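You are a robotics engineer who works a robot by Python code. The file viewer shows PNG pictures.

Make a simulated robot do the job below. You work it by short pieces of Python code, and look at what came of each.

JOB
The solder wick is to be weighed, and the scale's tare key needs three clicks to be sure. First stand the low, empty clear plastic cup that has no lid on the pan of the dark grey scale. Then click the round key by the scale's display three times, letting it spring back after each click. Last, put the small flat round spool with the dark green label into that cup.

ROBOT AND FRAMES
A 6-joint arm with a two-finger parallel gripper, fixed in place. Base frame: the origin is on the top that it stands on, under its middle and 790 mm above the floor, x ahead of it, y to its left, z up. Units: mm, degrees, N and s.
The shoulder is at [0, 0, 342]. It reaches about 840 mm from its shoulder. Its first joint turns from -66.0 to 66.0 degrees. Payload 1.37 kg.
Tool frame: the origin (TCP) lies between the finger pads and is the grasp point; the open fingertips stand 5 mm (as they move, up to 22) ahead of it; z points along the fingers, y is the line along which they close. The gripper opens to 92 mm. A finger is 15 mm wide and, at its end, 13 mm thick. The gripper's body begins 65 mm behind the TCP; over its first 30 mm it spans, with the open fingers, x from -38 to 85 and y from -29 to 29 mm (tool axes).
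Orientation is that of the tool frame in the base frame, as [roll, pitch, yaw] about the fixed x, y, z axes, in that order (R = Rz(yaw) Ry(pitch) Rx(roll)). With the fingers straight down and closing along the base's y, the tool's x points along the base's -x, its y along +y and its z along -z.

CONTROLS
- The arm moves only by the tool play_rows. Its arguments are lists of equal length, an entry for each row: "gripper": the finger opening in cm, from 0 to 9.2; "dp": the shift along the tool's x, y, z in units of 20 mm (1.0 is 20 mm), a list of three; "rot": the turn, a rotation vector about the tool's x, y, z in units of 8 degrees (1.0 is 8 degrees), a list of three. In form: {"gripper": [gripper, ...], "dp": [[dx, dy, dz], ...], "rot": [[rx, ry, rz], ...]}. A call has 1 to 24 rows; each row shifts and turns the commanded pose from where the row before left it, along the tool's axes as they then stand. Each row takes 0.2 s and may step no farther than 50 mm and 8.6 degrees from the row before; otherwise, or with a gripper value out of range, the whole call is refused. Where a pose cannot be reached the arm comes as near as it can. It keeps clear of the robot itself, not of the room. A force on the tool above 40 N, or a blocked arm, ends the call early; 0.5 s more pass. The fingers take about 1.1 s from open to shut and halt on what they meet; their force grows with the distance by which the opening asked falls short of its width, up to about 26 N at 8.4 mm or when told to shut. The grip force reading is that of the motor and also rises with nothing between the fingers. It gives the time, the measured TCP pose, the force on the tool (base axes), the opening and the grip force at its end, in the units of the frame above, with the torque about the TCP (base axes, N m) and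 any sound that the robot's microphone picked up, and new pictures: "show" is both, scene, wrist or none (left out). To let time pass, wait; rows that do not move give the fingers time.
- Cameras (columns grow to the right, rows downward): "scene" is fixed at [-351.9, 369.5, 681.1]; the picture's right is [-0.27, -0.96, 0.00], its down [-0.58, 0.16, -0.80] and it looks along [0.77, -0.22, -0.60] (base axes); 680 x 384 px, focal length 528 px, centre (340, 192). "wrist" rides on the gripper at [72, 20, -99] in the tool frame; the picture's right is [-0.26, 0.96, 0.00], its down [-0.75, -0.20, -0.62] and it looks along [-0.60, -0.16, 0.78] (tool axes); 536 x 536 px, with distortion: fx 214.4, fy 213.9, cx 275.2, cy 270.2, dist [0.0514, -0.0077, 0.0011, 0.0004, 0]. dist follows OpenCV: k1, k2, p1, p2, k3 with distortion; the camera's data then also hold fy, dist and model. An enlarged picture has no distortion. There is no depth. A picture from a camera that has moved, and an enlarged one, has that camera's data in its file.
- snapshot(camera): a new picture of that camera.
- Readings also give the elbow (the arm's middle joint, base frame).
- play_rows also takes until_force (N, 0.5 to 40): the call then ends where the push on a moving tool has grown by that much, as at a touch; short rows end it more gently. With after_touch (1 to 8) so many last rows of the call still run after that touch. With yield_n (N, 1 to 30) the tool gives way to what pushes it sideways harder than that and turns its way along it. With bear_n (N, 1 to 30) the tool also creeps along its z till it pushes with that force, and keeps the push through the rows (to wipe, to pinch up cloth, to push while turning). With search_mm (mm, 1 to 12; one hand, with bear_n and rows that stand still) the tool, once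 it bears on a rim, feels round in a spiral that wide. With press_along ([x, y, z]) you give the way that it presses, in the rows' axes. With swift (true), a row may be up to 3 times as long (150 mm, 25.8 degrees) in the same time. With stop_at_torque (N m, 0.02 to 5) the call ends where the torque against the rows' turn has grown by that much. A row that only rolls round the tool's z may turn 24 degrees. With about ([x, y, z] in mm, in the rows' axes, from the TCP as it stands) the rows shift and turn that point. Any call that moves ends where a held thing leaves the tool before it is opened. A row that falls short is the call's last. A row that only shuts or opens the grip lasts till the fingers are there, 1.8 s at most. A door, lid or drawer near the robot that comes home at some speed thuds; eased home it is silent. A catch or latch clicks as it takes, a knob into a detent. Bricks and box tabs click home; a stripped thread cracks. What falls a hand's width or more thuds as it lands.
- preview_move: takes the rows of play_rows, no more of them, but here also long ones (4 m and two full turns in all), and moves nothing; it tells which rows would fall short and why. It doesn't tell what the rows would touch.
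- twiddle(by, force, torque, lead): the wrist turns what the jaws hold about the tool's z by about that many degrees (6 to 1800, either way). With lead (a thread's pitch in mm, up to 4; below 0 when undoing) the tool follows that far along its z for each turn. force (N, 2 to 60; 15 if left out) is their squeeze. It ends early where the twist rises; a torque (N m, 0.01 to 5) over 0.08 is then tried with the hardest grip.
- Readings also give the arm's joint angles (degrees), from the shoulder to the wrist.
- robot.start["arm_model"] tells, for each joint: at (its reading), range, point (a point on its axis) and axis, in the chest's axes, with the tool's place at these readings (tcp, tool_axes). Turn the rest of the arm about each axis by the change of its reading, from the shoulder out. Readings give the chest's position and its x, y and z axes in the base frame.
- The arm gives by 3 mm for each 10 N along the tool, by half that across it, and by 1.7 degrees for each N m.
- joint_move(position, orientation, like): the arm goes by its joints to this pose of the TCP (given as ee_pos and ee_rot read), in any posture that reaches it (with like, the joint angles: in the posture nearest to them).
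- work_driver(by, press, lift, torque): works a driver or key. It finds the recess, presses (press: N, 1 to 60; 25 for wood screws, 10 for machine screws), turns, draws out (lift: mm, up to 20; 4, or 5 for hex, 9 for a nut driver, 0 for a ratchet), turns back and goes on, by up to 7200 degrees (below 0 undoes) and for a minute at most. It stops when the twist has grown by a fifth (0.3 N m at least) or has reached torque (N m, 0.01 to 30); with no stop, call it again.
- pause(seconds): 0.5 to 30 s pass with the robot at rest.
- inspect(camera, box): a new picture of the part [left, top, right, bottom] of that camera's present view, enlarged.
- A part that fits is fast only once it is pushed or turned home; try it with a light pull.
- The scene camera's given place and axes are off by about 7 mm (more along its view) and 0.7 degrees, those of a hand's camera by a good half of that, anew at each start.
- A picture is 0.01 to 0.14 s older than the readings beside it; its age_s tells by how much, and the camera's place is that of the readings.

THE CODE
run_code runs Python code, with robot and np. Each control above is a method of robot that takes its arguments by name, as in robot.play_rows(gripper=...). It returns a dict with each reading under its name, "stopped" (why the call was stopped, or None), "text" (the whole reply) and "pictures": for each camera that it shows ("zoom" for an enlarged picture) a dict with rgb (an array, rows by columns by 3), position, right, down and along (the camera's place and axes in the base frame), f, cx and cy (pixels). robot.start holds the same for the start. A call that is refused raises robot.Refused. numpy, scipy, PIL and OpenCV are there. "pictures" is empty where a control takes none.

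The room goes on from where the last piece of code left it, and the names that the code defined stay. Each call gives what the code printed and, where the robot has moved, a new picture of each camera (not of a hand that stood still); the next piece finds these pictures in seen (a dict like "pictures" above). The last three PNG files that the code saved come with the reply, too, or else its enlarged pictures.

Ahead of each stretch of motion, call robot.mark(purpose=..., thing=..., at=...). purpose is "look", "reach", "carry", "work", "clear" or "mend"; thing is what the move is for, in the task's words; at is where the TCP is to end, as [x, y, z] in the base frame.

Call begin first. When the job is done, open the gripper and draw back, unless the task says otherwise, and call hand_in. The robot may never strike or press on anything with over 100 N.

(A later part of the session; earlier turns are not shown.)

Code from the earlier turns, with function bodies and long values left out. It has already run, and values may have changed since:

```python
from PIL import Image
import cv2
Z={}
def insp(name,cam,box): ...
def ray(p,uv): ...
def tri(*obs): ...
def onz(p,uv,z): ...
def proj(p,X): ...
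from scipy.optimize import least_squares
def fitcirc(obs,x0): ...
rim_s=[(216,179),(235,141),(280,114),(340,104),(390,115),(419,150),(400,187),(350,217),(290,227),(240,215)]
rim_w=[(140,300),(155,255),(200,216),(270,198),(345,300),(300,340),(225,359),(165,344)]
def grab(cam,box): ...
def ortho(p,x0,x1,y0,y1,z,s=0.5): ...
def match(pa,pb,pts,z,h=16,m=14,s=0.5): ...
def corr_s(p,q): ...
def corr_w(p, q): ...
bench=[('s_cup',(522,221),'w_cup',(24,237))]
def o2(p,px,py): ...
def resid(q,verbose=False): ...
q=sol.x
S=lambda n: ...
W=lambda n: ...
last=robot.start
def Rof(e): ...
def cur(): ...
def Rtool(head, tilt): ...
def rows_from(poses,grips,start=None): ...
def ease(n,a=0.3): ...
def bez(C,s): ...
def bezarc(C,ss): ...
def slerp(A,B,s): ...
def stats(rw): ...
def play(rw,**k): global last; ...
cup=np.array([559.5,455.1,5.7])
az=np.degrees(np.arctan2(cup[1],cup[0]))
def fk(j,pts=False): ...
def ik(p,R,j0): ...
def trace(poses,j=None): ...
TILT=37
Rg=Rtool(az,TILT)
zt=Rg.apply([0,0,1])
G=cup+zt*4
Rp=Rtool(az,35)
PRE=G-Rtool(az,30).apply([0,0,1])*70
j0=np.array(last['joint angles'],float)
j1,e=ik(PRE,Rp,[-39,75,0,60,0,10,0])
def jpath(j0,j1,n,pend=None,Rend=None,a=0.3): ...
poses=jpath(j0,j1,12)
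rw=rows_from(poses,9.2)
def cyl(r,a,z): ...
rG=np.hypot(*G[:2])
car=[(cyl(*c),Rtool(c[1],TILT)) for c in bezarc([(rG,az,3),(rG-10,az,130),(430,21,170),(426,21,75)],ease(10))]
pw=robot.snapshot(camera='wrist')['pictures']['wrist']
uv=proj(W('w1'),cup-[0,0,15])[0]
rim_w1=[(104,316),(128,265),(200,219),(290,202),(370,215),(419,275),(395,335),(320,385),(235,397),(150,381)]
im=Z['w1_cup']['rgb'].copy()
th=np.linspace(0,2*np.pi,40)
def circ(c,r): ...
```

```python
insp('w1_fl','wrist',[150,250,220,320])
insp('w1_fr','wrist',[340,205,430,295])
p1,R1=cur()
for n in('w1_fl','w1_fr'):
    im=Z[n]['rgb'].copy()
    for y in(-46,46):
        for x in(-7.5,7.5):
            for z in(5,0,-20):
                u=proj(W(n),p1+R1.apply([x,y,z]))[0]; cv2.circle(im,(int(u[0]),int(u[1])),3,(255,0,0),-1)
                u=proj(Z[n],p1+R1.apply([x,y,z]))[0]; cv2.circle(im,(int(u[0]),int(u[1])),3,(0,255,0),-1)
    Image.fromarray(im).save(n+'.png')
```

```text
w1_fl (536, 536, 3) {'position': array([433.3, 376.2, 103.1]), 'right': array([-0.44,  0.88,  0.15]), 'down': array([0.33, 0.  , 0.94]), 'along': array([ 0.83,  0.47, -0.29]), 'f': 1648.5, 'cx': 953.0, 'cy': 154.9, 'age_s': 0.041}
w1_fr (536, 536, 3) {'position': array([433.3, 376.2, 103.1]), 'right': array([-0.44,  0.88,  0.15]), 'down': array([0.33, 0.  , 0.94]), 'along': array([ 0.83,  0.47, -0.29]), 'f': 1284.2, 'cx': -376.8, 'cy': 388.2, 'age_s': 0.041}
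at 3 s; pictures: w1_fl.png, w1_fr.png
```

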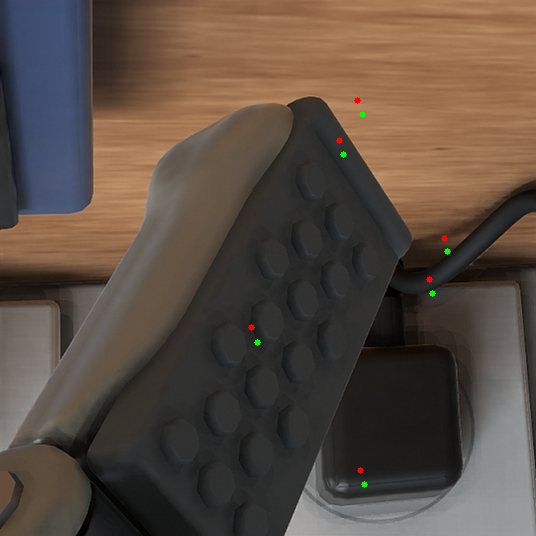

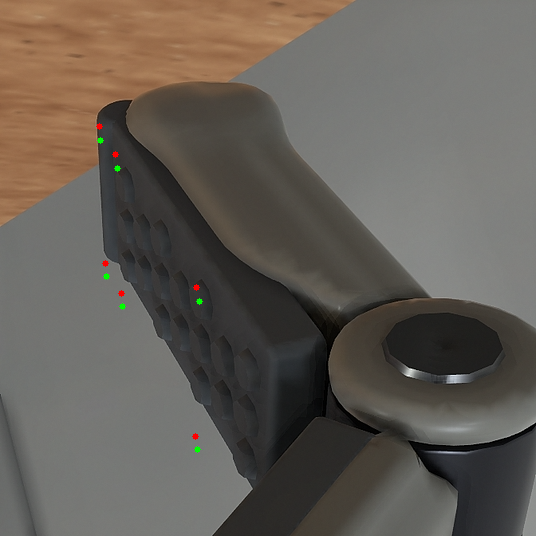

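```python
def resid2(q):
    r=list(resid(q[:19])); qs,qw=q[:6],q[6:12]; zm,zp,zb=q[12:15]; cx,cy,cz,cr=q[15:19]; hg,zt_,hw=q[19:22]
    W_=lambda n:corr_w(n,qw)
    for uv in rim_w1: r.append((np.hypot(*(onz(W_('w1_cup'),uv,cz)[:2]-[cx,cy]))-cr)/0.5)
    r+=list((onz(W_('w1_screw'),(277,267),zb)-onz(W_('w_cup'),(24,237),zb))[:2]/0.5)
    r+=list((onz(W_('w1'),(468.5,159),zb)-onz(W_('w_ben'),bench[1][3],zb))[:2]/2.5)
    for n,y,x,uv in(('w1_fl',-1,1,(323,98)),('w1_fl',-1,-1,(413,251)),('w1_fr',1,1,(97,113)),('w1_fr',1,-1,(106,260))):
        r+=list((proj(W_(n),p1+R1.apply([x*hw,y*hg,zt_]))[0]-uv)/5)
    r+=[(hg-46.5)/1,(zt_-5)/0.7,(hw-7.5)/0.5]
    return np.array(r)
sol=least_squares(resid2,np.r_[q[:19],47,5,7.5],loss='soft_l1'); q=sol.x
print(q.round(2)); print(np.sqrt(np.diag(np.linalg.inv(sol.jac.T@sol.jac))).round(2)); print(sol.fun[-50:].round(1))
qs,qw=q[:6],q[6:12]
print('key',tri((S('s_scale'),(441.5,233)),(W('w_scale'),(122,214))))
print('spool',tri((S('s_spool'),(341,192)),(W('w_spool'),(248,273))))
cup=q[15:18].copy(); zb=q[14]
for uv in[(138,195),(180,128),(255,105),(320,120),(345,160),(310,250),(240,269),(175,255)]:
    print(np.hypot(*(onz(W('w1_cup'),uv,zb)[:2]-cup[:2])).round(1),end=' ')
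print()
for uv in[(98,316),(290,194),(426,275),(235,402),(111,316),(290,209),(414,275),(235,393)]:
    print(np.hypot(*(onz(W('w1_cup'),uv,cup[2])[:2]-cup[:2])).round(1),end=' ')
```

```text
[  2.24  -0.09   0.61   0.07  -0.29  -0.01   2.9    0.53   1.58  -0.41  -0.54   0.38   1.62  24.76 -31.74 562.44 454.26   4.48  37.11  46.87   4.72
   7.88]
[2.14 1.8  2.39 0.11 0.11 0.12 0.35 0.58 0.92 0.12 0.11 0.14 0.96 1.15 1.46 1.1  0.63 0.83 0.21 0.46 0.73 0.27]
[ 1.3 -0.3 -0.2 -0.1  0.7  1.1 -0.  -1.1  0.3 -0.3  0.1  0.3 -0.  -0.   0.3  0.9 -0.2 -0.8 -0.  -0.4  0.2  0.6 -0.3  0.5 -0.2 -0.1 -0.2 -0.1 -0.1
  0.5 -0.8 -0.8  3.1 -0.4  0.2 -0.4 -0.1  0.1 -1.  -0.4  0.5  0.7 -1.1  0.1  0.  -0.1 -0.1  0.4 -0.4  0.8]
key (array([313.9, 114.3,  24.5]), [0.3, 0.3])
spool (array([181.2, 191.2,  11.8]), [0.1, 0.1])
26.1 25.6 25.9 27.0 26.3 29.7 28.1 27.2 
38.3 39.1 38.3 39.8 35.5 35.3 35.6 34.7
at 3 s; pictures: none, as the robot has not moved
```

```python
az=np.degrees(np.arctan2(cup[1],cup[0])); Rg=Rtool(az,TILT); zt=Rg.apply([0,0,1]); G=cup+zt*3
p0,R0=cur(); ss=ease(5,0.45)
poses=[(p0+(G-p0)*s,slerp(R0,Rg,s)) for s in ss]
rw=rows_from(poses,9.2); stats(rw); print(robot.preview_move(**rw)['text'],G)
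robot.mark(purpose='reach',thing='low, empty clear plastic cup',at=G.round(1).tolist())
r=play(rw)
insp('w2','wrist',[130,170,450,400])
insp('s2','scene',[130,160,250,245])
```

```text
rows 5 max step 21.3 max turn 0.6
every row is in reach [563.84 455.39   2.09]
clock: 4.2
ee_pos: [564.1, 455.4, 0.6]
ee_rot: [-179.6, 36.9, -140.8]
contact_force: [0.5, -0.8, -0.5]
wrist_torque: [0.0, -0.04, 0.0]
grip_width: 92.0
grasp_force: 0.1
joint angles: [-39.0, 94.7, 0.0, 27.8, -0.6, 20.5, 0.5]
elbow: [275.0, 224.2, 282.9]
joints allow a turn about the tool's z of: [170.0, -170.0]
chest position: [0.2, 0.2, 341.9]
chest axes: [[1.0, 0.0, 0.0], [0.0, 1.0, 0.0], [0.0, 0.0, 1.0]]
w2 (536, 536, 3) {'position': array([461.1, 397.1,  37.1]), 'right': array([-0.44,  0.88,  0.15]), 'down': array([ 0.3 , -0.01,  0.95]), 'along': array([ 0.84,  0.47, -0.26]), 'f': 368.4, 'cx': 244.4, 'cy': 243.7, 'age_s': 0.032}
s2 (384, 680, 3) {'position': array([-351.9,  369.5,  681.1]), 'right': array([-0.27, -0.96,  0.  ]), 'down': array([-0.58,  0.16, -0.8 ]), 'along': array([ 0.77, -0.22, -0.6 ]), 'f': 2383.1, 'cx': 1017.6, 'cy': 144.6, 'age_s': 0.031}
at 4 s; pictures: scene, wrist, w2.png, s2.png
```

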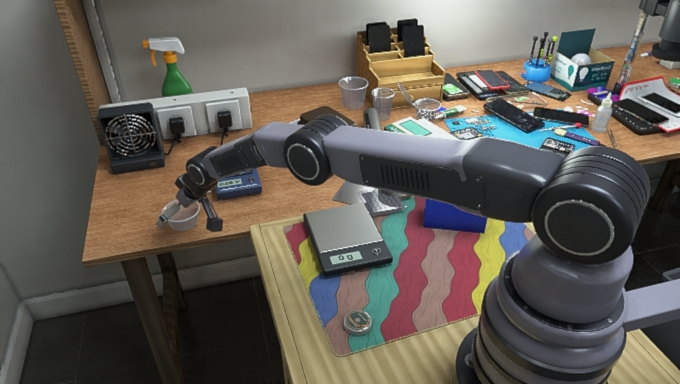

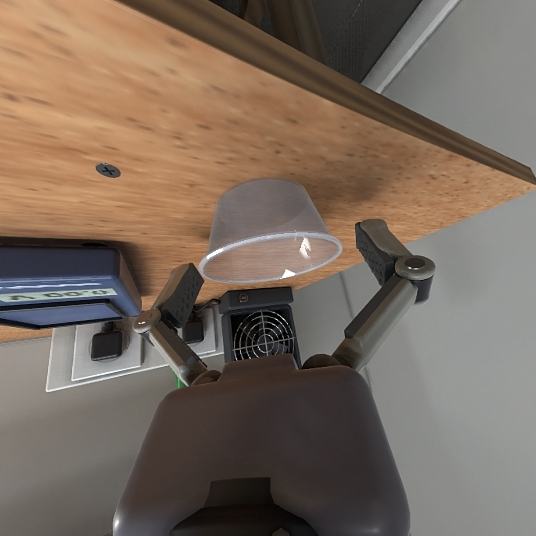

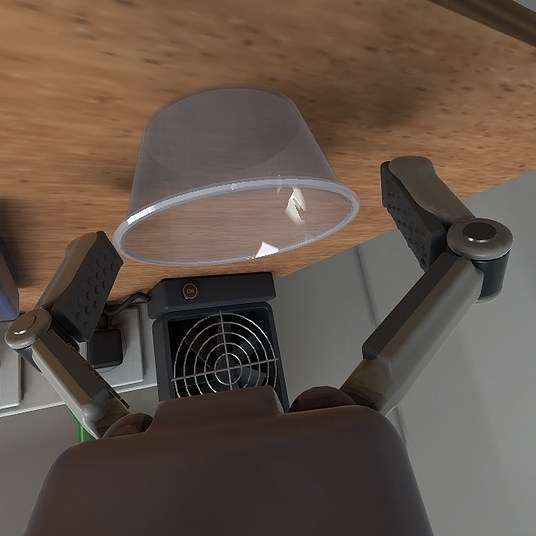

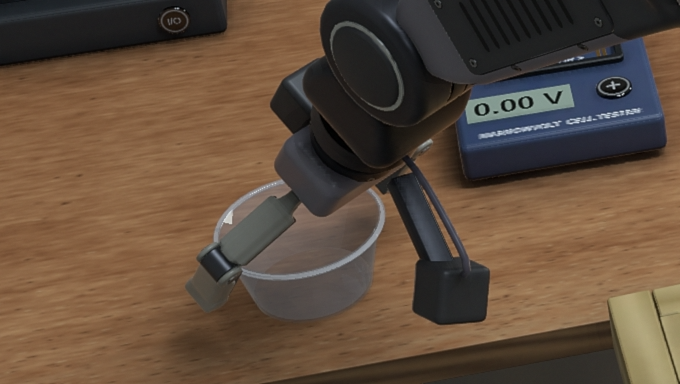

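```python
rim_w2=[(118,240),(140,213),(200,192),(280,183),(335,188),(356,203),(330,232),(270,254),(190,264),(135,257)]
c,res=fitcirc([(W('w1_cup'),rim_w1),(W('w2'),rim_w2),(W('w_cup'),rim_w)],[560,455,5,37]);print(c,res)
c,res=fitcirc([(W('w2'),rim_w2)],[560,455,5,37]);print(c,res)
p,R=cur(); print(R.inv().apply(cup-p))
im=Z['w2']['rgb'].copy()
for c_,rr in((cup,37.1),([cup[0],cup[1],zb],27)):
    for u in proj(W('w2'),circ(c_,rr)):cv2.circle(im,(int(u[0]),int(u[1])),1,(255,0,0),-1)
Image.fromarray(im).resize((1072,1072)).save('ov.png')
```

```text
[563.2 454.5   3.7  37.5] [-0.5 -0.6 -0.6 -0.5 -0.  -0.4 -0.1  1.9  0.   0.   0.   1.6  1.4  0.3  0.2 -0.  -0.7  0.8  0.4 -0.1 -0.4 -0.2  0.3 -0.5 -0.9 -0.4 -0.6 -0.2]
[461.3 400.4  37.6   0. ] [-0.  0.  0.  0.  0.  0.  0.  0. -0. -0.]
[-0.72  0.14 -4.31]
at 4 s; pictures: ov.png
```

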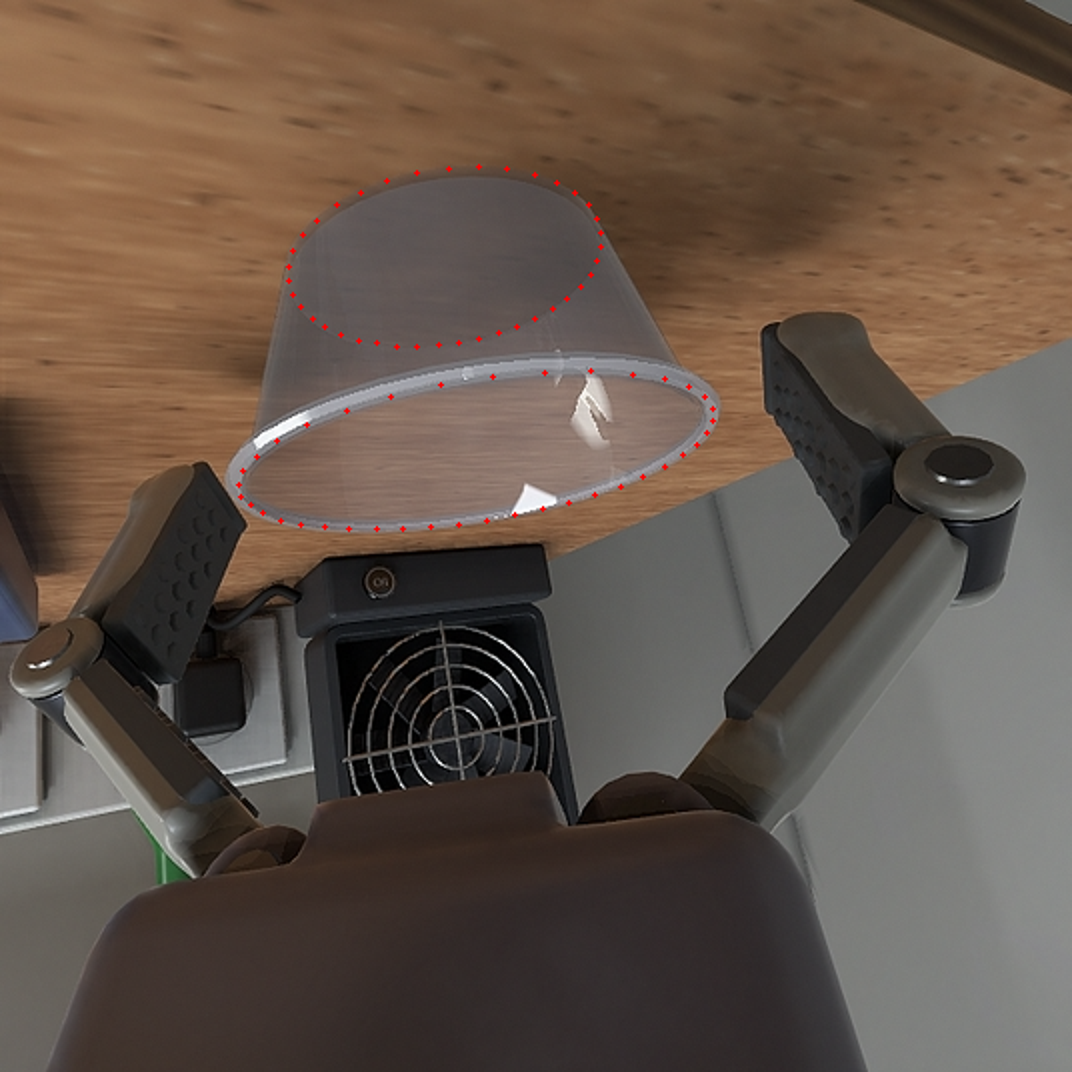

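```python
robot.mark(purpose='reach',thing='low, empty clear plastic cup',at=cur()[0].round(1).tolist())
r=play(dict(gripper=[7.2,7.2],dp=[[0,0,0]]*2,rot=[[0,0,0]]*2))
insp('w3','wrist',[130,170,450,400])
```

```text
clock: 5.2
ee_pos: [564.1, 455.2, 0.3]
ee_rot: [-179.6, 36.9, -140.8]
contact_force: [-0.9, -0.3, 0.6]
mean force: [0.0, -0.18, -0.32]
wrist_torque: [0.01, -0.01, -0.02]
grip_width: 72.2
grasp_force: 0.0
joint angles: [-39.0, 94.7, 0.0, 27.9, -0.6, 20.5, 0.4]
elbow: [275.0, 224.2, 282.9]
joints allow a turn about the tool's z of: [170.0, -170.0]
chest position: [0.2, 0.2, 341.9]
chest axes: [[1.0, 0.0, 0.0], [0.0, 1.0, 0.0], [0.0, 0.0, 1.0]]
w3 (536, 536, 3) {'position': array([461. , 396.9,  36.8]), 'right': array([-0.44,  0.88,  0.15]), 'down': array([ 0.3 , -0.01,  0.95]), 'along': array([ 0.84,  0.47, -0.26]), 'f': 368.4, 'cx': 244.4, 'cy': 243.7, 'age_s': 0.031}
at 5 s; pictures: scene, wrist, w3.png
```

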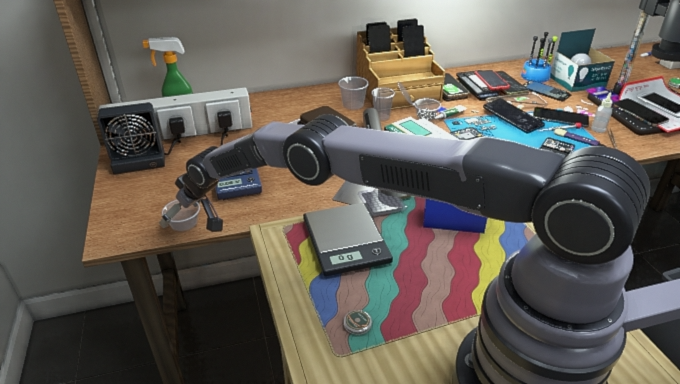

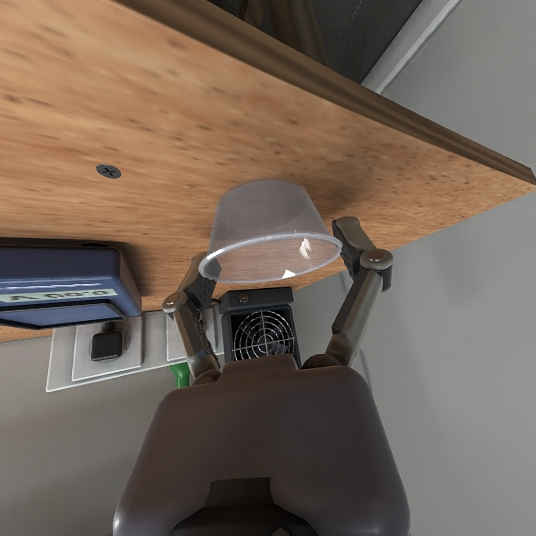

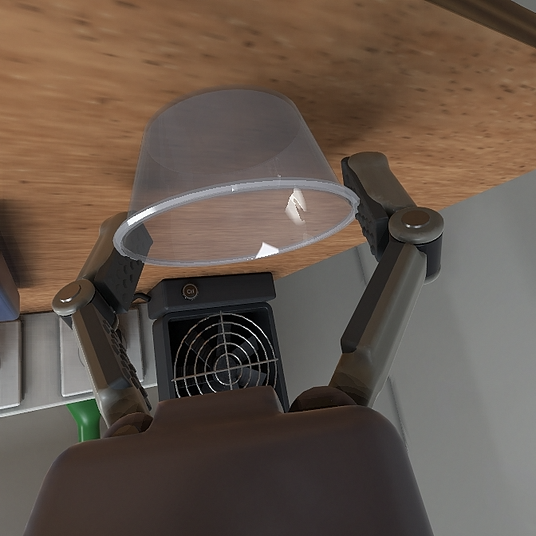

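```python
r=play(dict(gripper=[6.8,6.8],dp=[[0,0,0]]*2,rot=[[0,0,0]]*2))
insp('w3','wrist',[130,170,450,400])
```

```text
clock: 5.8
ee_pos: [564.1, 455.2, 0.6]
ee_rot: [-179.6, 36.9, -140.8]
contact_force: [-1.4, -0.5, 1.2]
mean force: [-0.37, -0.08, 0.23]
wrist_torque: [0.0, 0.02, 0.02]
grip_width: 69.5
grasp_force: 3.0
joint angles: [-39.0, 94.6, 0.0, 28.0, -0.6, 20.5, 0.4]
elbow: [275.4, 223.0, 282.7]
joints allow a turn about the tool's z of: [170.0, -170.0]
chest position: [0.2, 0.2, 341.9]
chest axes: [[1.0, 0.0, 0.0], [0.0, 1.0, 0.0], [0.0, 0.0, 1.0]]
w3 (536, 536, 3) {'position': array([461. , 396.9,  37.1]), 'right': array([-0.44,  0.88,  0.15]), 'down': array([ 0.3 , -0.01,  0.95]), 'along': array([ 0.84,  0.47, -0.26]), 'f': 368.4, 'cx': 244.4, 'cy': 243.7, 'age_s': 0.03}
at 6 s; pictures: scene, wrist, w3.png
```

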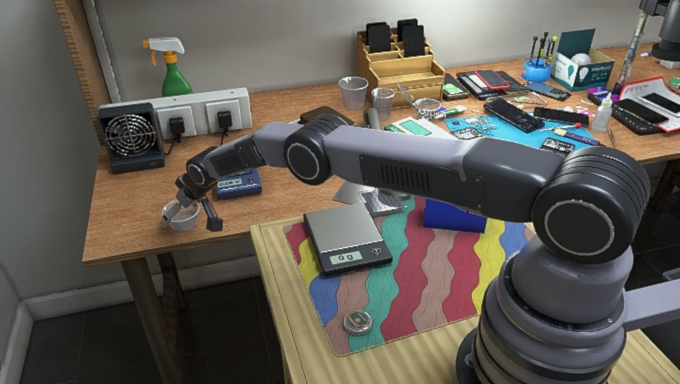

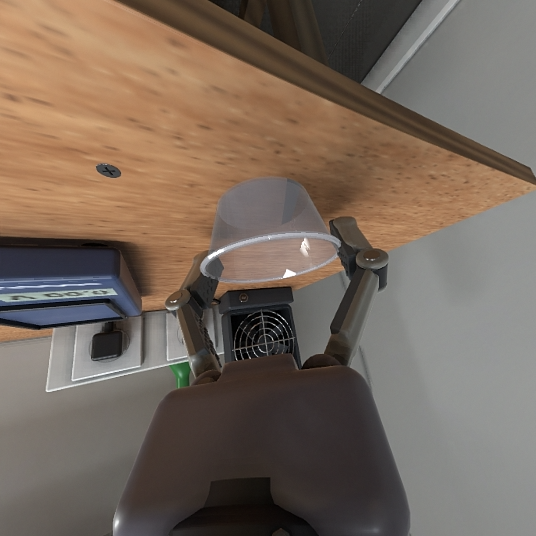

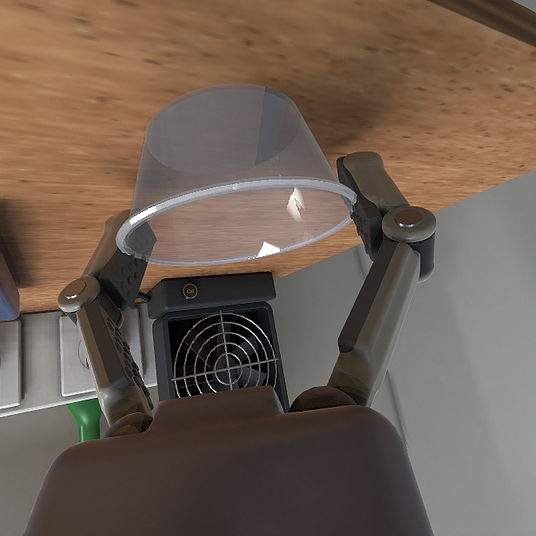

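```python
zp=q[13]
pc=np.mean([onz(S('s_scale'),uv,zp) for uv in[(225,240),(464,194),(392,49),(171,90)]],0); print('pan centre',pc)
p0,R0=cur(); r0=np.hypot(*p0[:2]); a0=np.degrees(np.arctan2(p0[1],p0[0])); hold=p0[2]-zb
r1=np.hypot(*pc[:2])+1.5; a1=np.degrees(np.arctan2(pc[1],pc[0]))
k=np.radians(1)*570
C=[(r0,a0*k,p0[2]),(r0-5,a0*k,150),(r1+10,a1*k,190),(r1,a1*k,zp+hold+16)]
poses=[(cyl(c[0],c[1]/k,c[2]),Rtool(c[1]/k,TILT)) for c in bezarc(C,ease(15))]
rw=rows_from(poses,6.8); stats(rw); trace(poses); print(robot.preview_move(**rw)['text'])
```

```text
pan centre [396.41 153.68  24.76]
rows 15 max step 38.9 max turn 2.0
[564. 455.   7.] [-38.9  92.8   0.   31.   -0.   19.2   0. ] 0.0
[563. 451.  26.] [-38.7  88.1   0.   38.3  -0.   16.6   0. ] 0.0
[559. 439.  52.] [-38.1  81.3   0.   48.9  -0.   12.7   0. ] 0.0
[552. 415.  79.] [-36.9  74.    0.   60.9  -0.    8.    0. ] 0.0
[542. 385. 101.] [-35.4  67.4   0.   72.3  -0.    3.2   0. ] 0.0
[530. 352. 118.] [-33.6  61.9   0.   82.6   0.   -1.5  -0. ] 0.0
[515. 318. 130.] [-31.7  57.2   0.   92.   -0.   -6.1  -0. ] 0.0
[498. 285. 137.] [-29.8  53.3   0.  100.6  -0.  -10.9   0. ] 0.0
[479. 253. 141.] [-27.9  50.2   0.  108.7  -0.  -16.    0. ] 0.0
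[458. 223. 140.] [-25.9  48.2   0.  116.3  -0.  -21.5   0. ] 0.0
[436. 194. 132.] [-24.   47.7   0.  123.1  -0.  -27.8   0. ] 0.0
[416. 172. 117.] [-22.4  49.3   0.  128.4  -0.  -34.7   0. ] 0.0
[403. 159.  97.] [-21.5  52.8   0.  130.9  -0.  -40.7  -0. ] 0.0
[399. 155.  79.] [-21.2  55.9   0.  131.   -0.  -43.9  -0. ] 0.0
[398. 154.  73.] [-21.2  57.1   0.  130.7  -0.  -44.8  -0. ] 0.0
every row is in reach
at 6 s; pictures: scene, wrist
```

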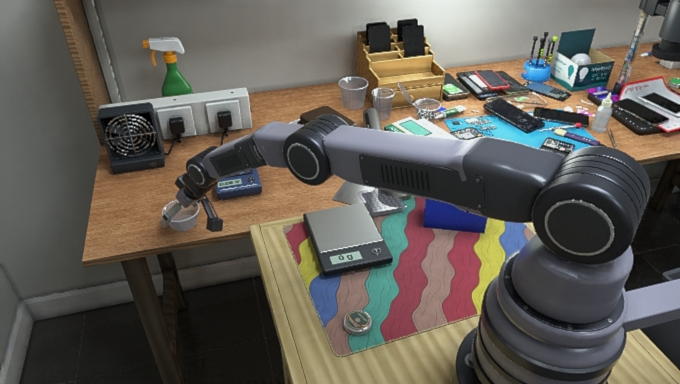

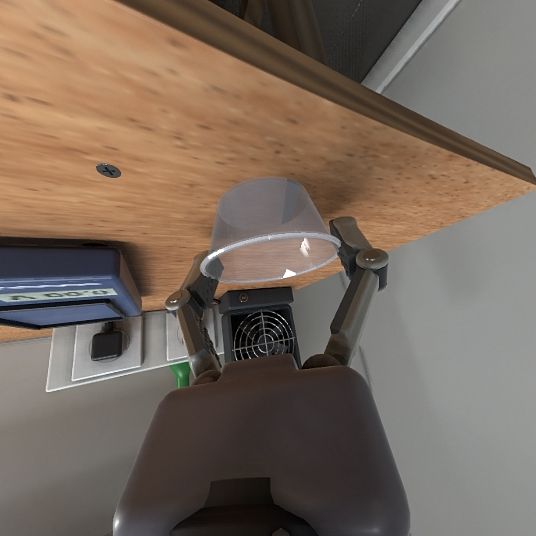

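```python
robot.mark(purpose='carry',thing='low, empty clear plastic cup',at=cyl(r1,a1,zp+hold).round(1).tolist())
r=play(rw)
insp('w4','wrist',[130,170,450,400])
insp('s4','scene',[280,160,420,290])
```

```text
clock: 9.2
ee_pos: [396.4, 154.2, 72.1]
ee_rot: [179.5, 37.0, -159.1]
contact_force: [0.5, -0.6, 0.2]
wrist_torque: [0.01, 0.0, 0.01]
grip_width: 69.3
grasp_force: 3.0
joint angles: [-21.1, 57.1, 0.0, 130.8, -0.4, -44.9, 0.4]
elbow: [294.8, 113.7, 508.5]
joints allow a turn about the tool's z of: [170.0, -170.0]
chest position: [0.2, 0.2, 341.9]
chest axes: [[1.0, 0.0, 0.0], [0.0, 1.0, 0.0], [0.0, 0.0, 1.0]]
w4 (536, 536, 3) {'position': array([280.9, 130.7, 109.7]), 'right': array([-0.15,  0.97,  0.16]), 'down': array([ 0.29, -0.11,  0.95]), 'along': array([ 0.95,  0.19, -0.26]), 'f': 368.4, 'cx': 244.4, 'cy': 243.7, 'age_s': 0.026}
s4 (384, 680, 3) {'position': array([-351.9,  369.5,  681.1]), 'right': array([-0.27, -0.96,  0.  ]), 'down': array([-0.58,  0.16, -0.8 ]), 'along': array([ 0.77, -0.22, -0.6 ]), 'f': 1558.2, 'cx': 310.5, 'cy': 94.5, 'age_s': 0.024}
at 9 s; pictures: scene, wrist, w4.png, s4.png
```

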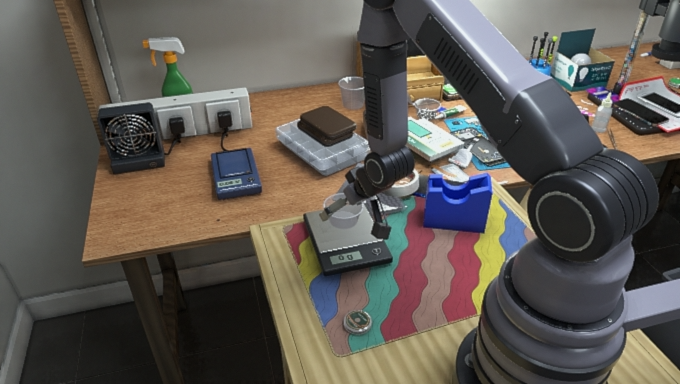

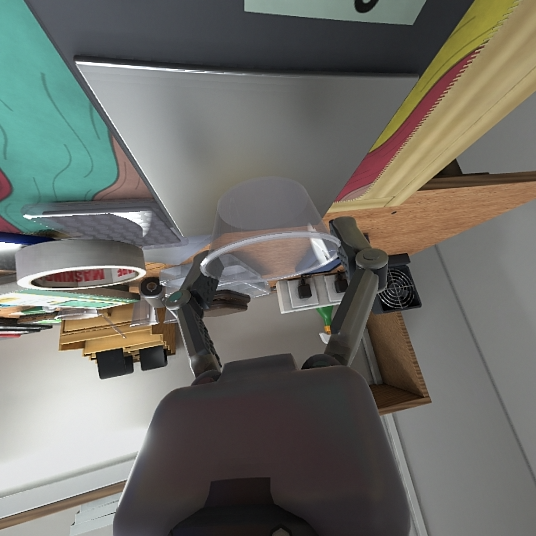

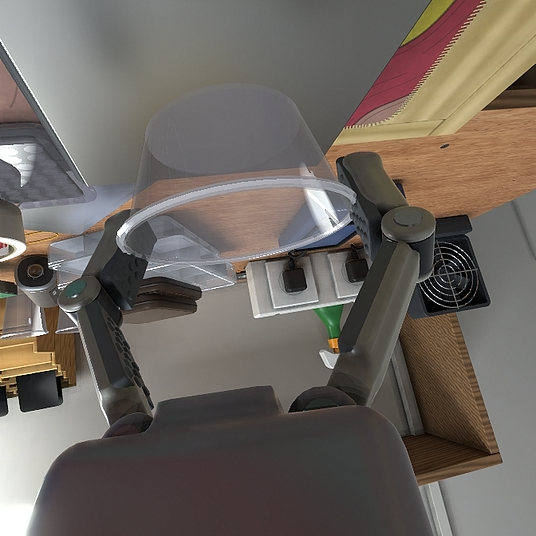

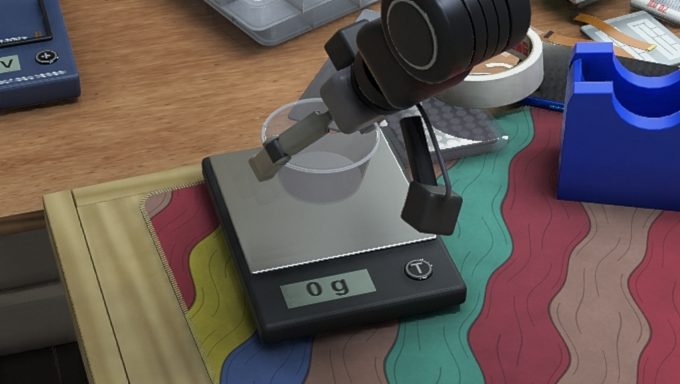

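```python
insp('w4a','wrist',[50,35,110,95]); insp('w4b','wrist',[390,45,450,105]); insp('w4c','wrist',[220,0,440,60])
```

```text
w4a (536, 536, 3) {'position': array([280.9, 130.7, 109.7]), 'right': array([-0.15,  0.97,  0.16]), 'down': array([ 0.29, -0.11,  0.95]), 'along': array([ 0.95,  0.19, -0.26]), 'f': 2027.4, 'cx': 2011.2, 'cy': 2106.5, 'age_s': 0.026}
w4b (536, 536, 3) {'position': array([280.9, 130.7, 109.7]), 'right': array([-0.15,  0.97,  0.16]), 'down': array([ 0.29, -0.11,  0.95]), 'along': array([ 0.95,  0.19, -0.26]), 'f': 1994.6, 'cx': -1015.1, 'cy': 2004.6, 'age_s': 0.026}
w4c (536, 536, 3) {'position': array([280.9, 130.7, 109.7]), 'right': array([-0.15,  0.97,  0.16]), 'down': array([ 0.29, -0.11,  0.95]), 'along': array([ 0.95,  0.19, -0.26]), 'f': 549.3, 'cx': 136.2, 'cy': 667.4, 'age_s': 0.026}
at 9 s; pictures: w4a.png, w4b.png, w4c.png
```

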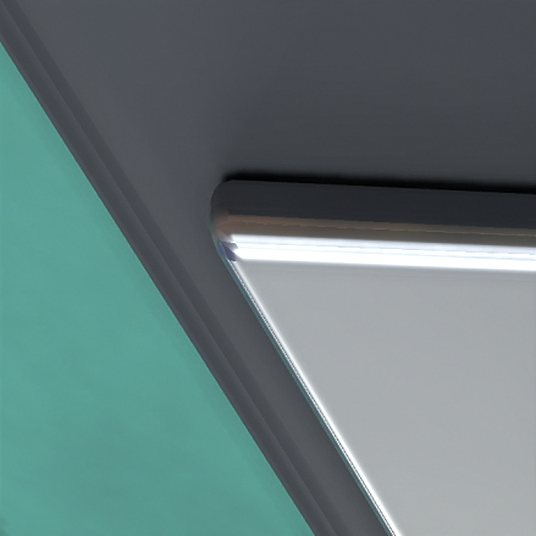

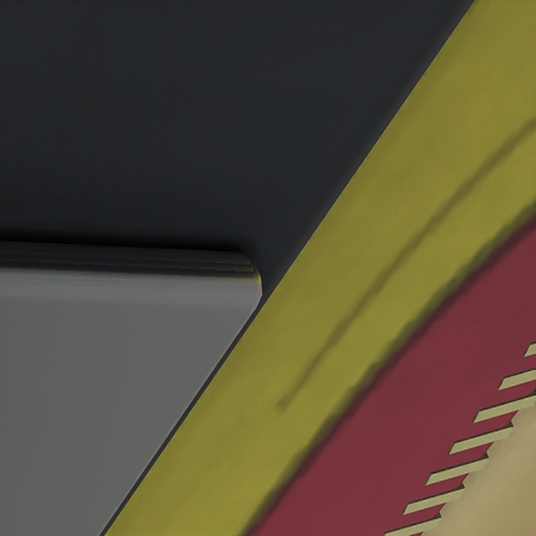

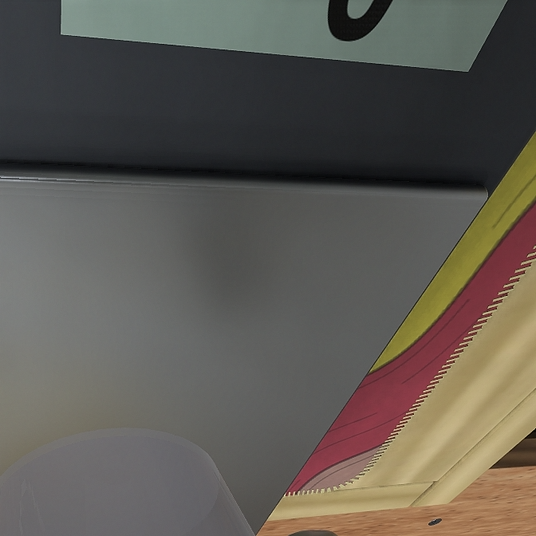

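```python
print('NR',tri((W('w4a'),(226,250)),(W('w_scale'),(112,274))),tri((W('w4a'),(226,250)),(S('s_scale'),(464,194))))
print('NL',tri((W('w4b'),(262,288)),(W('w_scale'),(371,205))),tri((W('w4b'),(262,288)),(S('s_scale'),(225,240))))
print('disp',tri((W('w4c'),(468,72)),(W('w_scale'),(324,182)),(S('s_scale'),(262,256))),tri((W('w4c'),(61,34)),(W('w_scale'),(201,216)),(S('s_scale'),(376,235))))
```

```text
NR (array([335.9,  96.5,  26.9]), [0.3, 0.3]) (array([337.8,  94.8,  23.8]), [0.5, 0.5])
NL (array([337. , 214.3,  24.7]), [0.5, 0.5]) (array([336.6, 214. ,  25.2]), [0.3, 0.3])
disp (array([323.3, 199.8,  23.5]), [0.4, 0.4, 0.1]) (array([322.8, 144.9,  23.8]), [0.8, 0.7, 1.0])
at 9 s; pictures: none, as the robot has not moved
```

```python
p0,R0=cur(); T=np.array([397.3,154.2,57.3])
poses=[(p0+(T-p0)*s,R0) for s in(0.4,0.75,0.93,1.0)]
r=play(rows_from(poses,6.8),until_force=3)
insp('s5','scene',[280,160,420,290]); insp('w5','wrist',[130,170,450,400])
```

```text
clock: 10.5
ee_pos: [396.9, 155.1, 57.5]
ee_rot: [179.5, 37.0, -159.1]
contact_force: [-0.1, 0.3, -0.1]
wrist_torque: [0.0, -0.03, 0.03]
grip_width: 69.3
grasp_force: 2.1
joint angles: [-21.0, 59.8, 0.0, 129.5, -0.5, -46.2, 0.4]
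elbow: [303.9, 116.6, 496.9]
joints allow a turn about the tool's z of: [170.0, -170.0]
chest position: [0.2, 0.2, 341.9]
chest axes: [[1.0, 0.0, 0.0], [0.0, 1.0, 0.0], [0.0, 0.0, 1.0]]
s5 (384, 680, 3) {'position': array([-351.9,  369.5,  681.1]), 'right': array([-0.27, -0.96,  0.  ]), 'down': array([-0.58,  0.16, -0.8 ]), 'along': array([ 0.77, -0.22, -0.6 ]), 'f': 1558.2, 'cx': 310.5, 'cy': 94.5, 'age_s': 0.022}
w5 (536, 536, 3) {'position': array([282.6, 130.1,  95.5]), 'right': array([-0.15,  0.97,  0.16]), 'down': array([ 0.29, -0.11,  0.95]), 'along': array([ 0.95,  0.19, -0.26]), 'f': 368.4, 'cx': 244.4, 'cy': 243.7, 'age_s': 0.024}
at 11 s; pictures: scene, wrist, s5.png, w5.png
```

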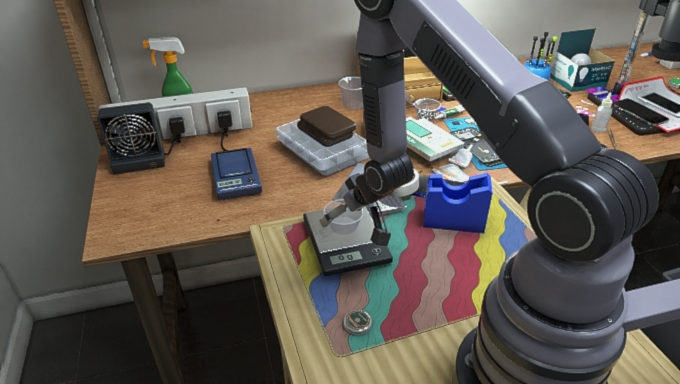

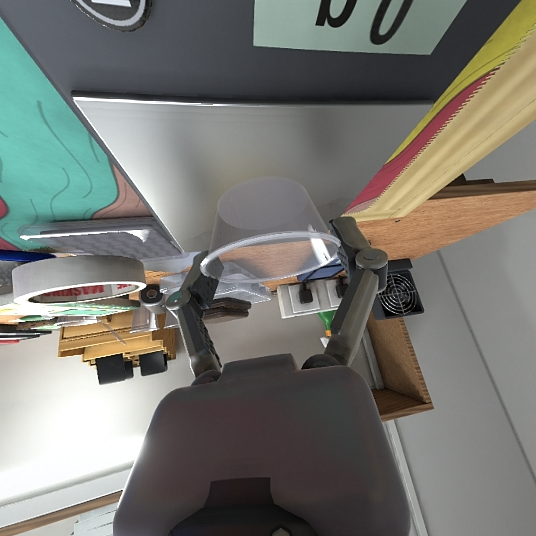

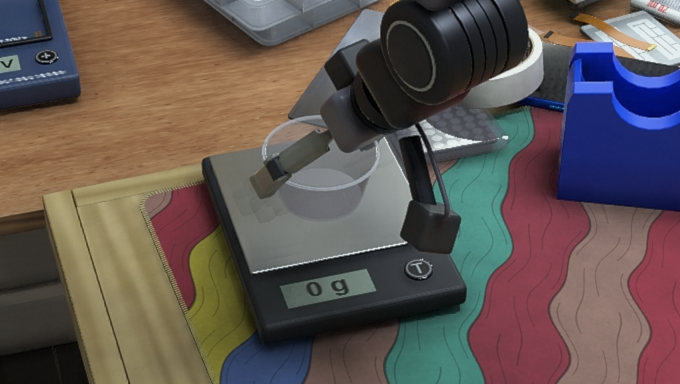

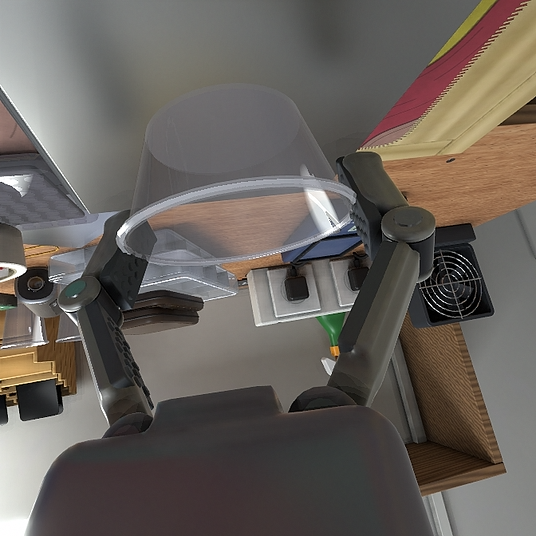

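```python
insp('w5k','wrist',[55,0,165,60]); insp('w5c','wrist',[205,150,325,270])
a=Z['w4']['rgb'][60:290,90:390]; b=Z['w5']['rgb'][60:290,90:390]
Image.fromarray(np.vstack([a,b])).resize((900,1380),Image.LANCZOS).save('cmp.png')
print('NR',tri((W('w4a'),(226,250)),(corr_w(seen['wrist'],qw),(73.5,96))))
print('disp',tri((W('w4c'),(468,72)),(corr_w(seen['wrist'],qw),(430,55))),tri((W('w4c'),(61,34)),(corr_w(seen['wrist'],qw),(254,45.5))))
```

```text
w5k (536, 536, 3) {'position': array([282.6, 130.1,  95.5]), 'right': array([-0.15,  0.97,  0.16]), 'down': array([ 0.29, -0.11,  0.95]), 'along': array([ 0.95,  0.19, -0.26]), 'f': 1115.2, 'cx': 1076.8, 'cy': 1355.1, 'age_s': 0.024}
w5c (536, 536, 3) {'position': array([282.6, 130.1,  95.5]), 'right': array([-0.15,  0.97,  0.16]), 'down': array([ 0.29, -0.11,  0.95]), 'along': array([ 0.95,  0.19, -0.26]), 'f': 961.7, 'cx': 313.3, 'cy': 535.0, 'age_s': 0.024}
NR (array([335.8,  96.9,  26.9]), [0.2, 0.2])
disp (array([321.9, 197.1,  26.7]), [0.5, 0.5]) (array([317.8, 144. ,  34.3]), [0.2, 0.2])
at 11 s; pictures: w5k.png, w5c.png, cmp.png
```

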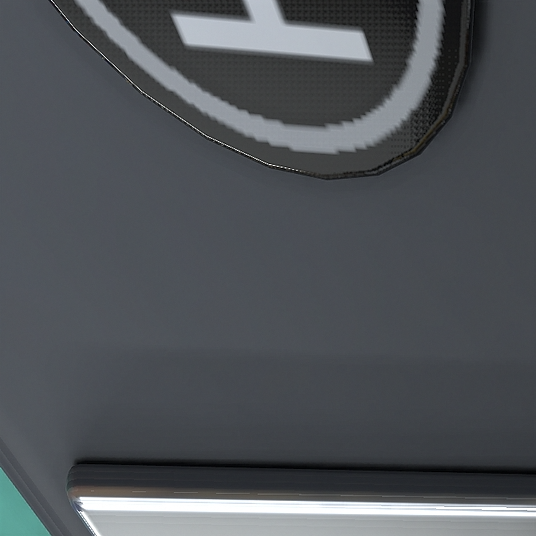

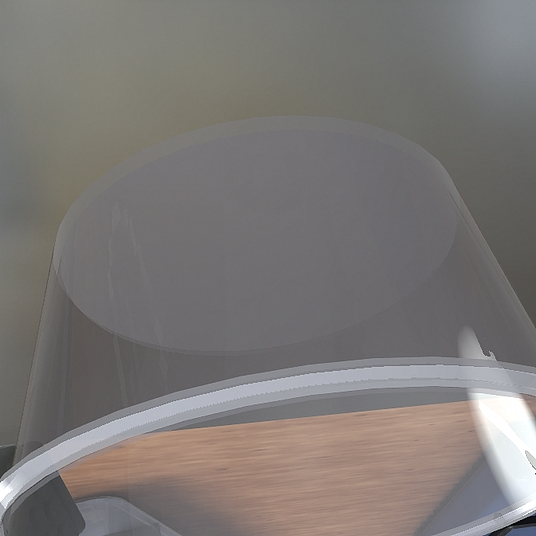

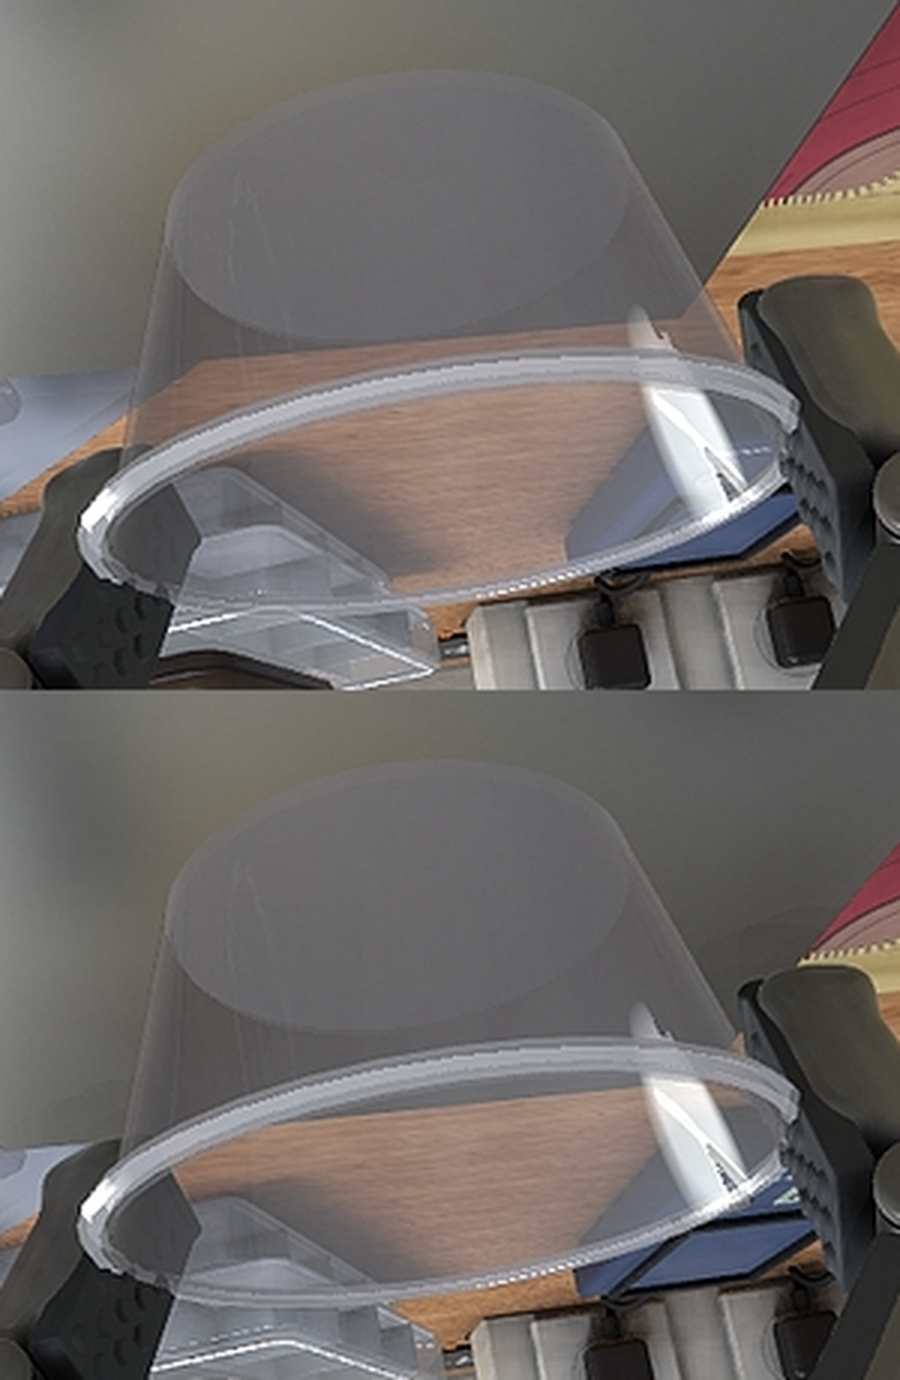

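```python
p0,R0=cur()
poses=[(p0+[0,0,-d],R0) for d in(0.8,1.6,2.4)]
r=play(rows_from(poses,6.8),until_force=1.5)
insp('s6','scene',[280,160,420,290]); insp('w6','wrist',[130,170,450,400])
```

```text
clock: 12.0
ee_pos: [397.8, 154.3, 57.2]
ee_rot: [179.5, 37.0, -159.1]
contact_force: [0.4, 0.3, -0.3]
wrist_torque: [0.02, 0.0, 0.0]
grip_width: 69.3
grasp_force: 3.5
joint angles: [-21.1, 60.0, 0.0, 129.3, -0.4, -46.4, 0.4]
elbow: [305.6, 115.1, 496.9]
joints allow a turn about the tool's z of: [170.0, -170.0]
chest position: [0.2, 0.2, 341.9]
chest axes: [[1.0, 0.0, 0.0], [0.0, 1.0, 0.0], [0.0, 0.0, 1.0]]
stopped in row 3: the force on the tool changed by as much as was asked; the commanded pose now lies on the row's line, as far along as the tool got
s6 (384, 680, 3) {'position': array([-351.9,  369.5,  681.1]), 'right': array([-0.27, -0.96,  0.  ]), 'down': array([-0.58,  0.16, -0.8 ]), 'along': array([ 0.77, -0.22, -0.6 ]), 'f': 1558.2, 'cx': 310.5, 'cy': 94.5, 'age_s': 0.047}
w6 (536, 536, 3) {'position': array([281.5, 129.2,  91.7]), 'right': array([-0.15,  0.97,  0.16]), 'down': array([ 0.29, -0.11,  0.95]), 'along': array([ 0.95,  0.19, -0.26]), 'f': 368.4, 'cx': 244.4, 'cy': 243.7, 'age_s': 0.049}
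at 12 s; pictures: scene, wrist, s6.png, w6.png
```

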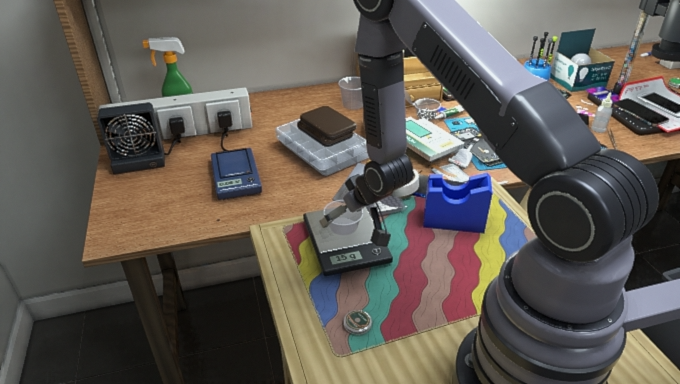

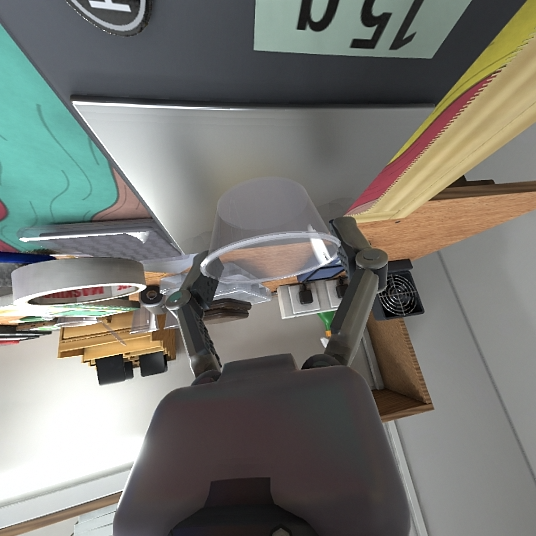

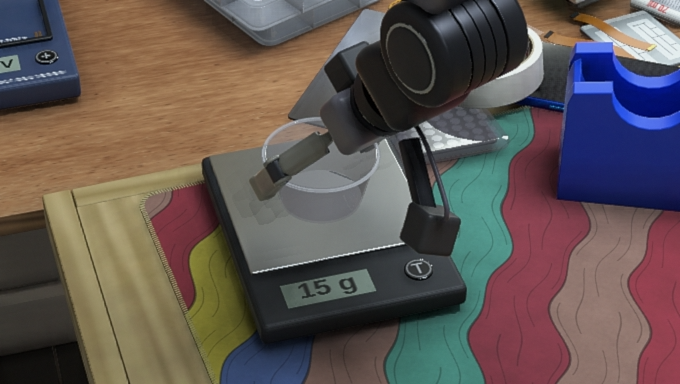

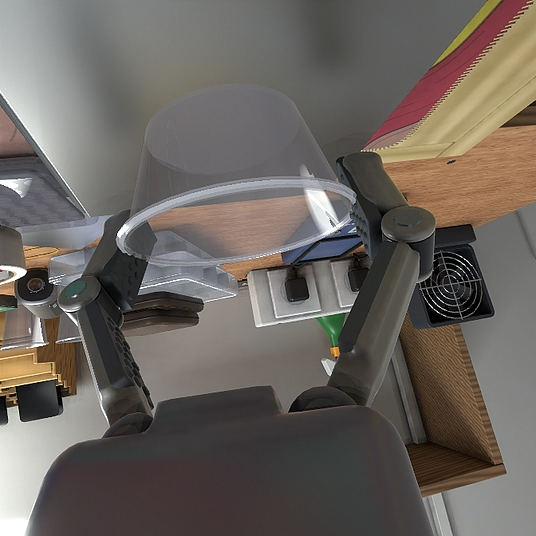

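```python
key=np.array([313.9,114.3,25.5]); ak=np.degrees(np.arctan2(key[1],key[0])); Rk=Rtool(ak,0)
p0,R0=cur(); cup2=np.array([396.5,153.8,61.3])
A=np.array([key[0],key[1],72.]); ss=ease(10,0.35)
P=bezarc([p0,p0+[-25,-10,70],A+[5,2,75],A],ss)
poses=[(p,Rtool(np.degrees(np.arctan2(p[1],p[0])),TILT*(1-s))) for p,s in zip(P,ss)]
grips=[8.8]*4+[0]*6
def tipz(w): return 22 if w<5 else np.interp(w,[0,40,70,92],[22,20,14,5])
def clear(p,R,w,c=cup2,rad=38.5):
    pts=[[x,s*(w/2+t),z] for x in(-7.5,7.5) for s in(-1,1) for t in(0,13) for z in np.linspace(tipz(w)-35,tipz(w),6)]
    X=p+R.apply(pts); dr=np.hypot(*(X[:,:2]-c[:2]).T)-rad; dz=X[:,2]-c[2]
    return np.min(np.where((dr>0)&(dz>0),np.hypot(dr,dz),np.maximum(dr,dz))).round(1)
for (p,R) in poses: print(p.round(0),[clear(p,R,w) for w in(88,60,30,0)])
trace(poses)
rw=rows_from(poses,grips); stats(rw); print(robot.preview_move(**rw)['text'])
```

```text
[396. 154.  62.] [np.float64(5.5), np.float64(-8.5), np.float64(-20.7), np.float64(-22.0)]
[391. 152.  73.] [np.float64(6.6), np.float64(-5.5), np.float64(-9.3), np.float64(-10.5)]
[382. 148.  89.] [np.float64(20.5), np.float64(10.3), np.float64(6.4), np.float64(5.0)]
[370. 142. 105.] [np.float64(37.8), np.float64(26.1), np.float64(21.9), np.float64(20.5)]
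[355. 134. 117.] [np.float64(53.8), np.float64(41.2), np.float64(34.9), np.float64(33.0)]
[336. 125. 119.] [np.float64(61.0), np.float64(48.9), np.float64(42.7), np.float64(41.0)]
[322. 118. 106.] [np.float64(58.7), np.float64(47.7), np.float64(42.1), np.float64(40.9)]
[316. 115.  89.] [np.float64(54.1), np.float64(46.0), np.float64(42.2), np.float64(41.7)]
[314. 114.  76.] [np.float64(52.5), np.float64(47.1), np.float64(44.6), np.float64(44.4)]
[314. 114.  72.] [np.float64(52.4), np.float64(47.8), np.float64(45.4), np.float64(45.2)]
[396. 154.  62.] [-21.2  58.7   0.  129.7  -0.  -44.3  -0. ] 0.0
[391. 152.  73.] [-21.2  55.5   0.  130.4  -0.  -38.7  -0. ] 0.0
[382. 148.  89.] [-21.1  51.2   0.  131.1  -0.  -30.7  -0. ] 0.0
[370. 142. 105.] [-21.   47.    0.  131.9  -0.  -22.3  -0. ] 0.0
[355. 134. 117.] [-20.7  43.7   0.  132.7  -0.  -14.9   0. ] 0.0
[336. 125. 119.] [-20.4  42.3   0.  133.7  -0.   -9.5   0. ] 0.0
[322. 118. 106.] [-20.1  44.1   0.  133.4  -0.   -6.    0. ] 0.0
[316. 115.  89.] [-20.   47.2   0.  131.1  -0.   -2.4   0. ] 0.0
[314. 114.  76.] [-20.   49.6   0.  128.9  -0.    0.5  -0. ] 0.0
[314. 114.  72.] [-20.   50.4   0.  128.   -0.    1.5  -0. ] 0.0
rows 10 max step 20.7 max turn 5.0
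every row is in reach
at 12 s; pictures: scene, wrist
```

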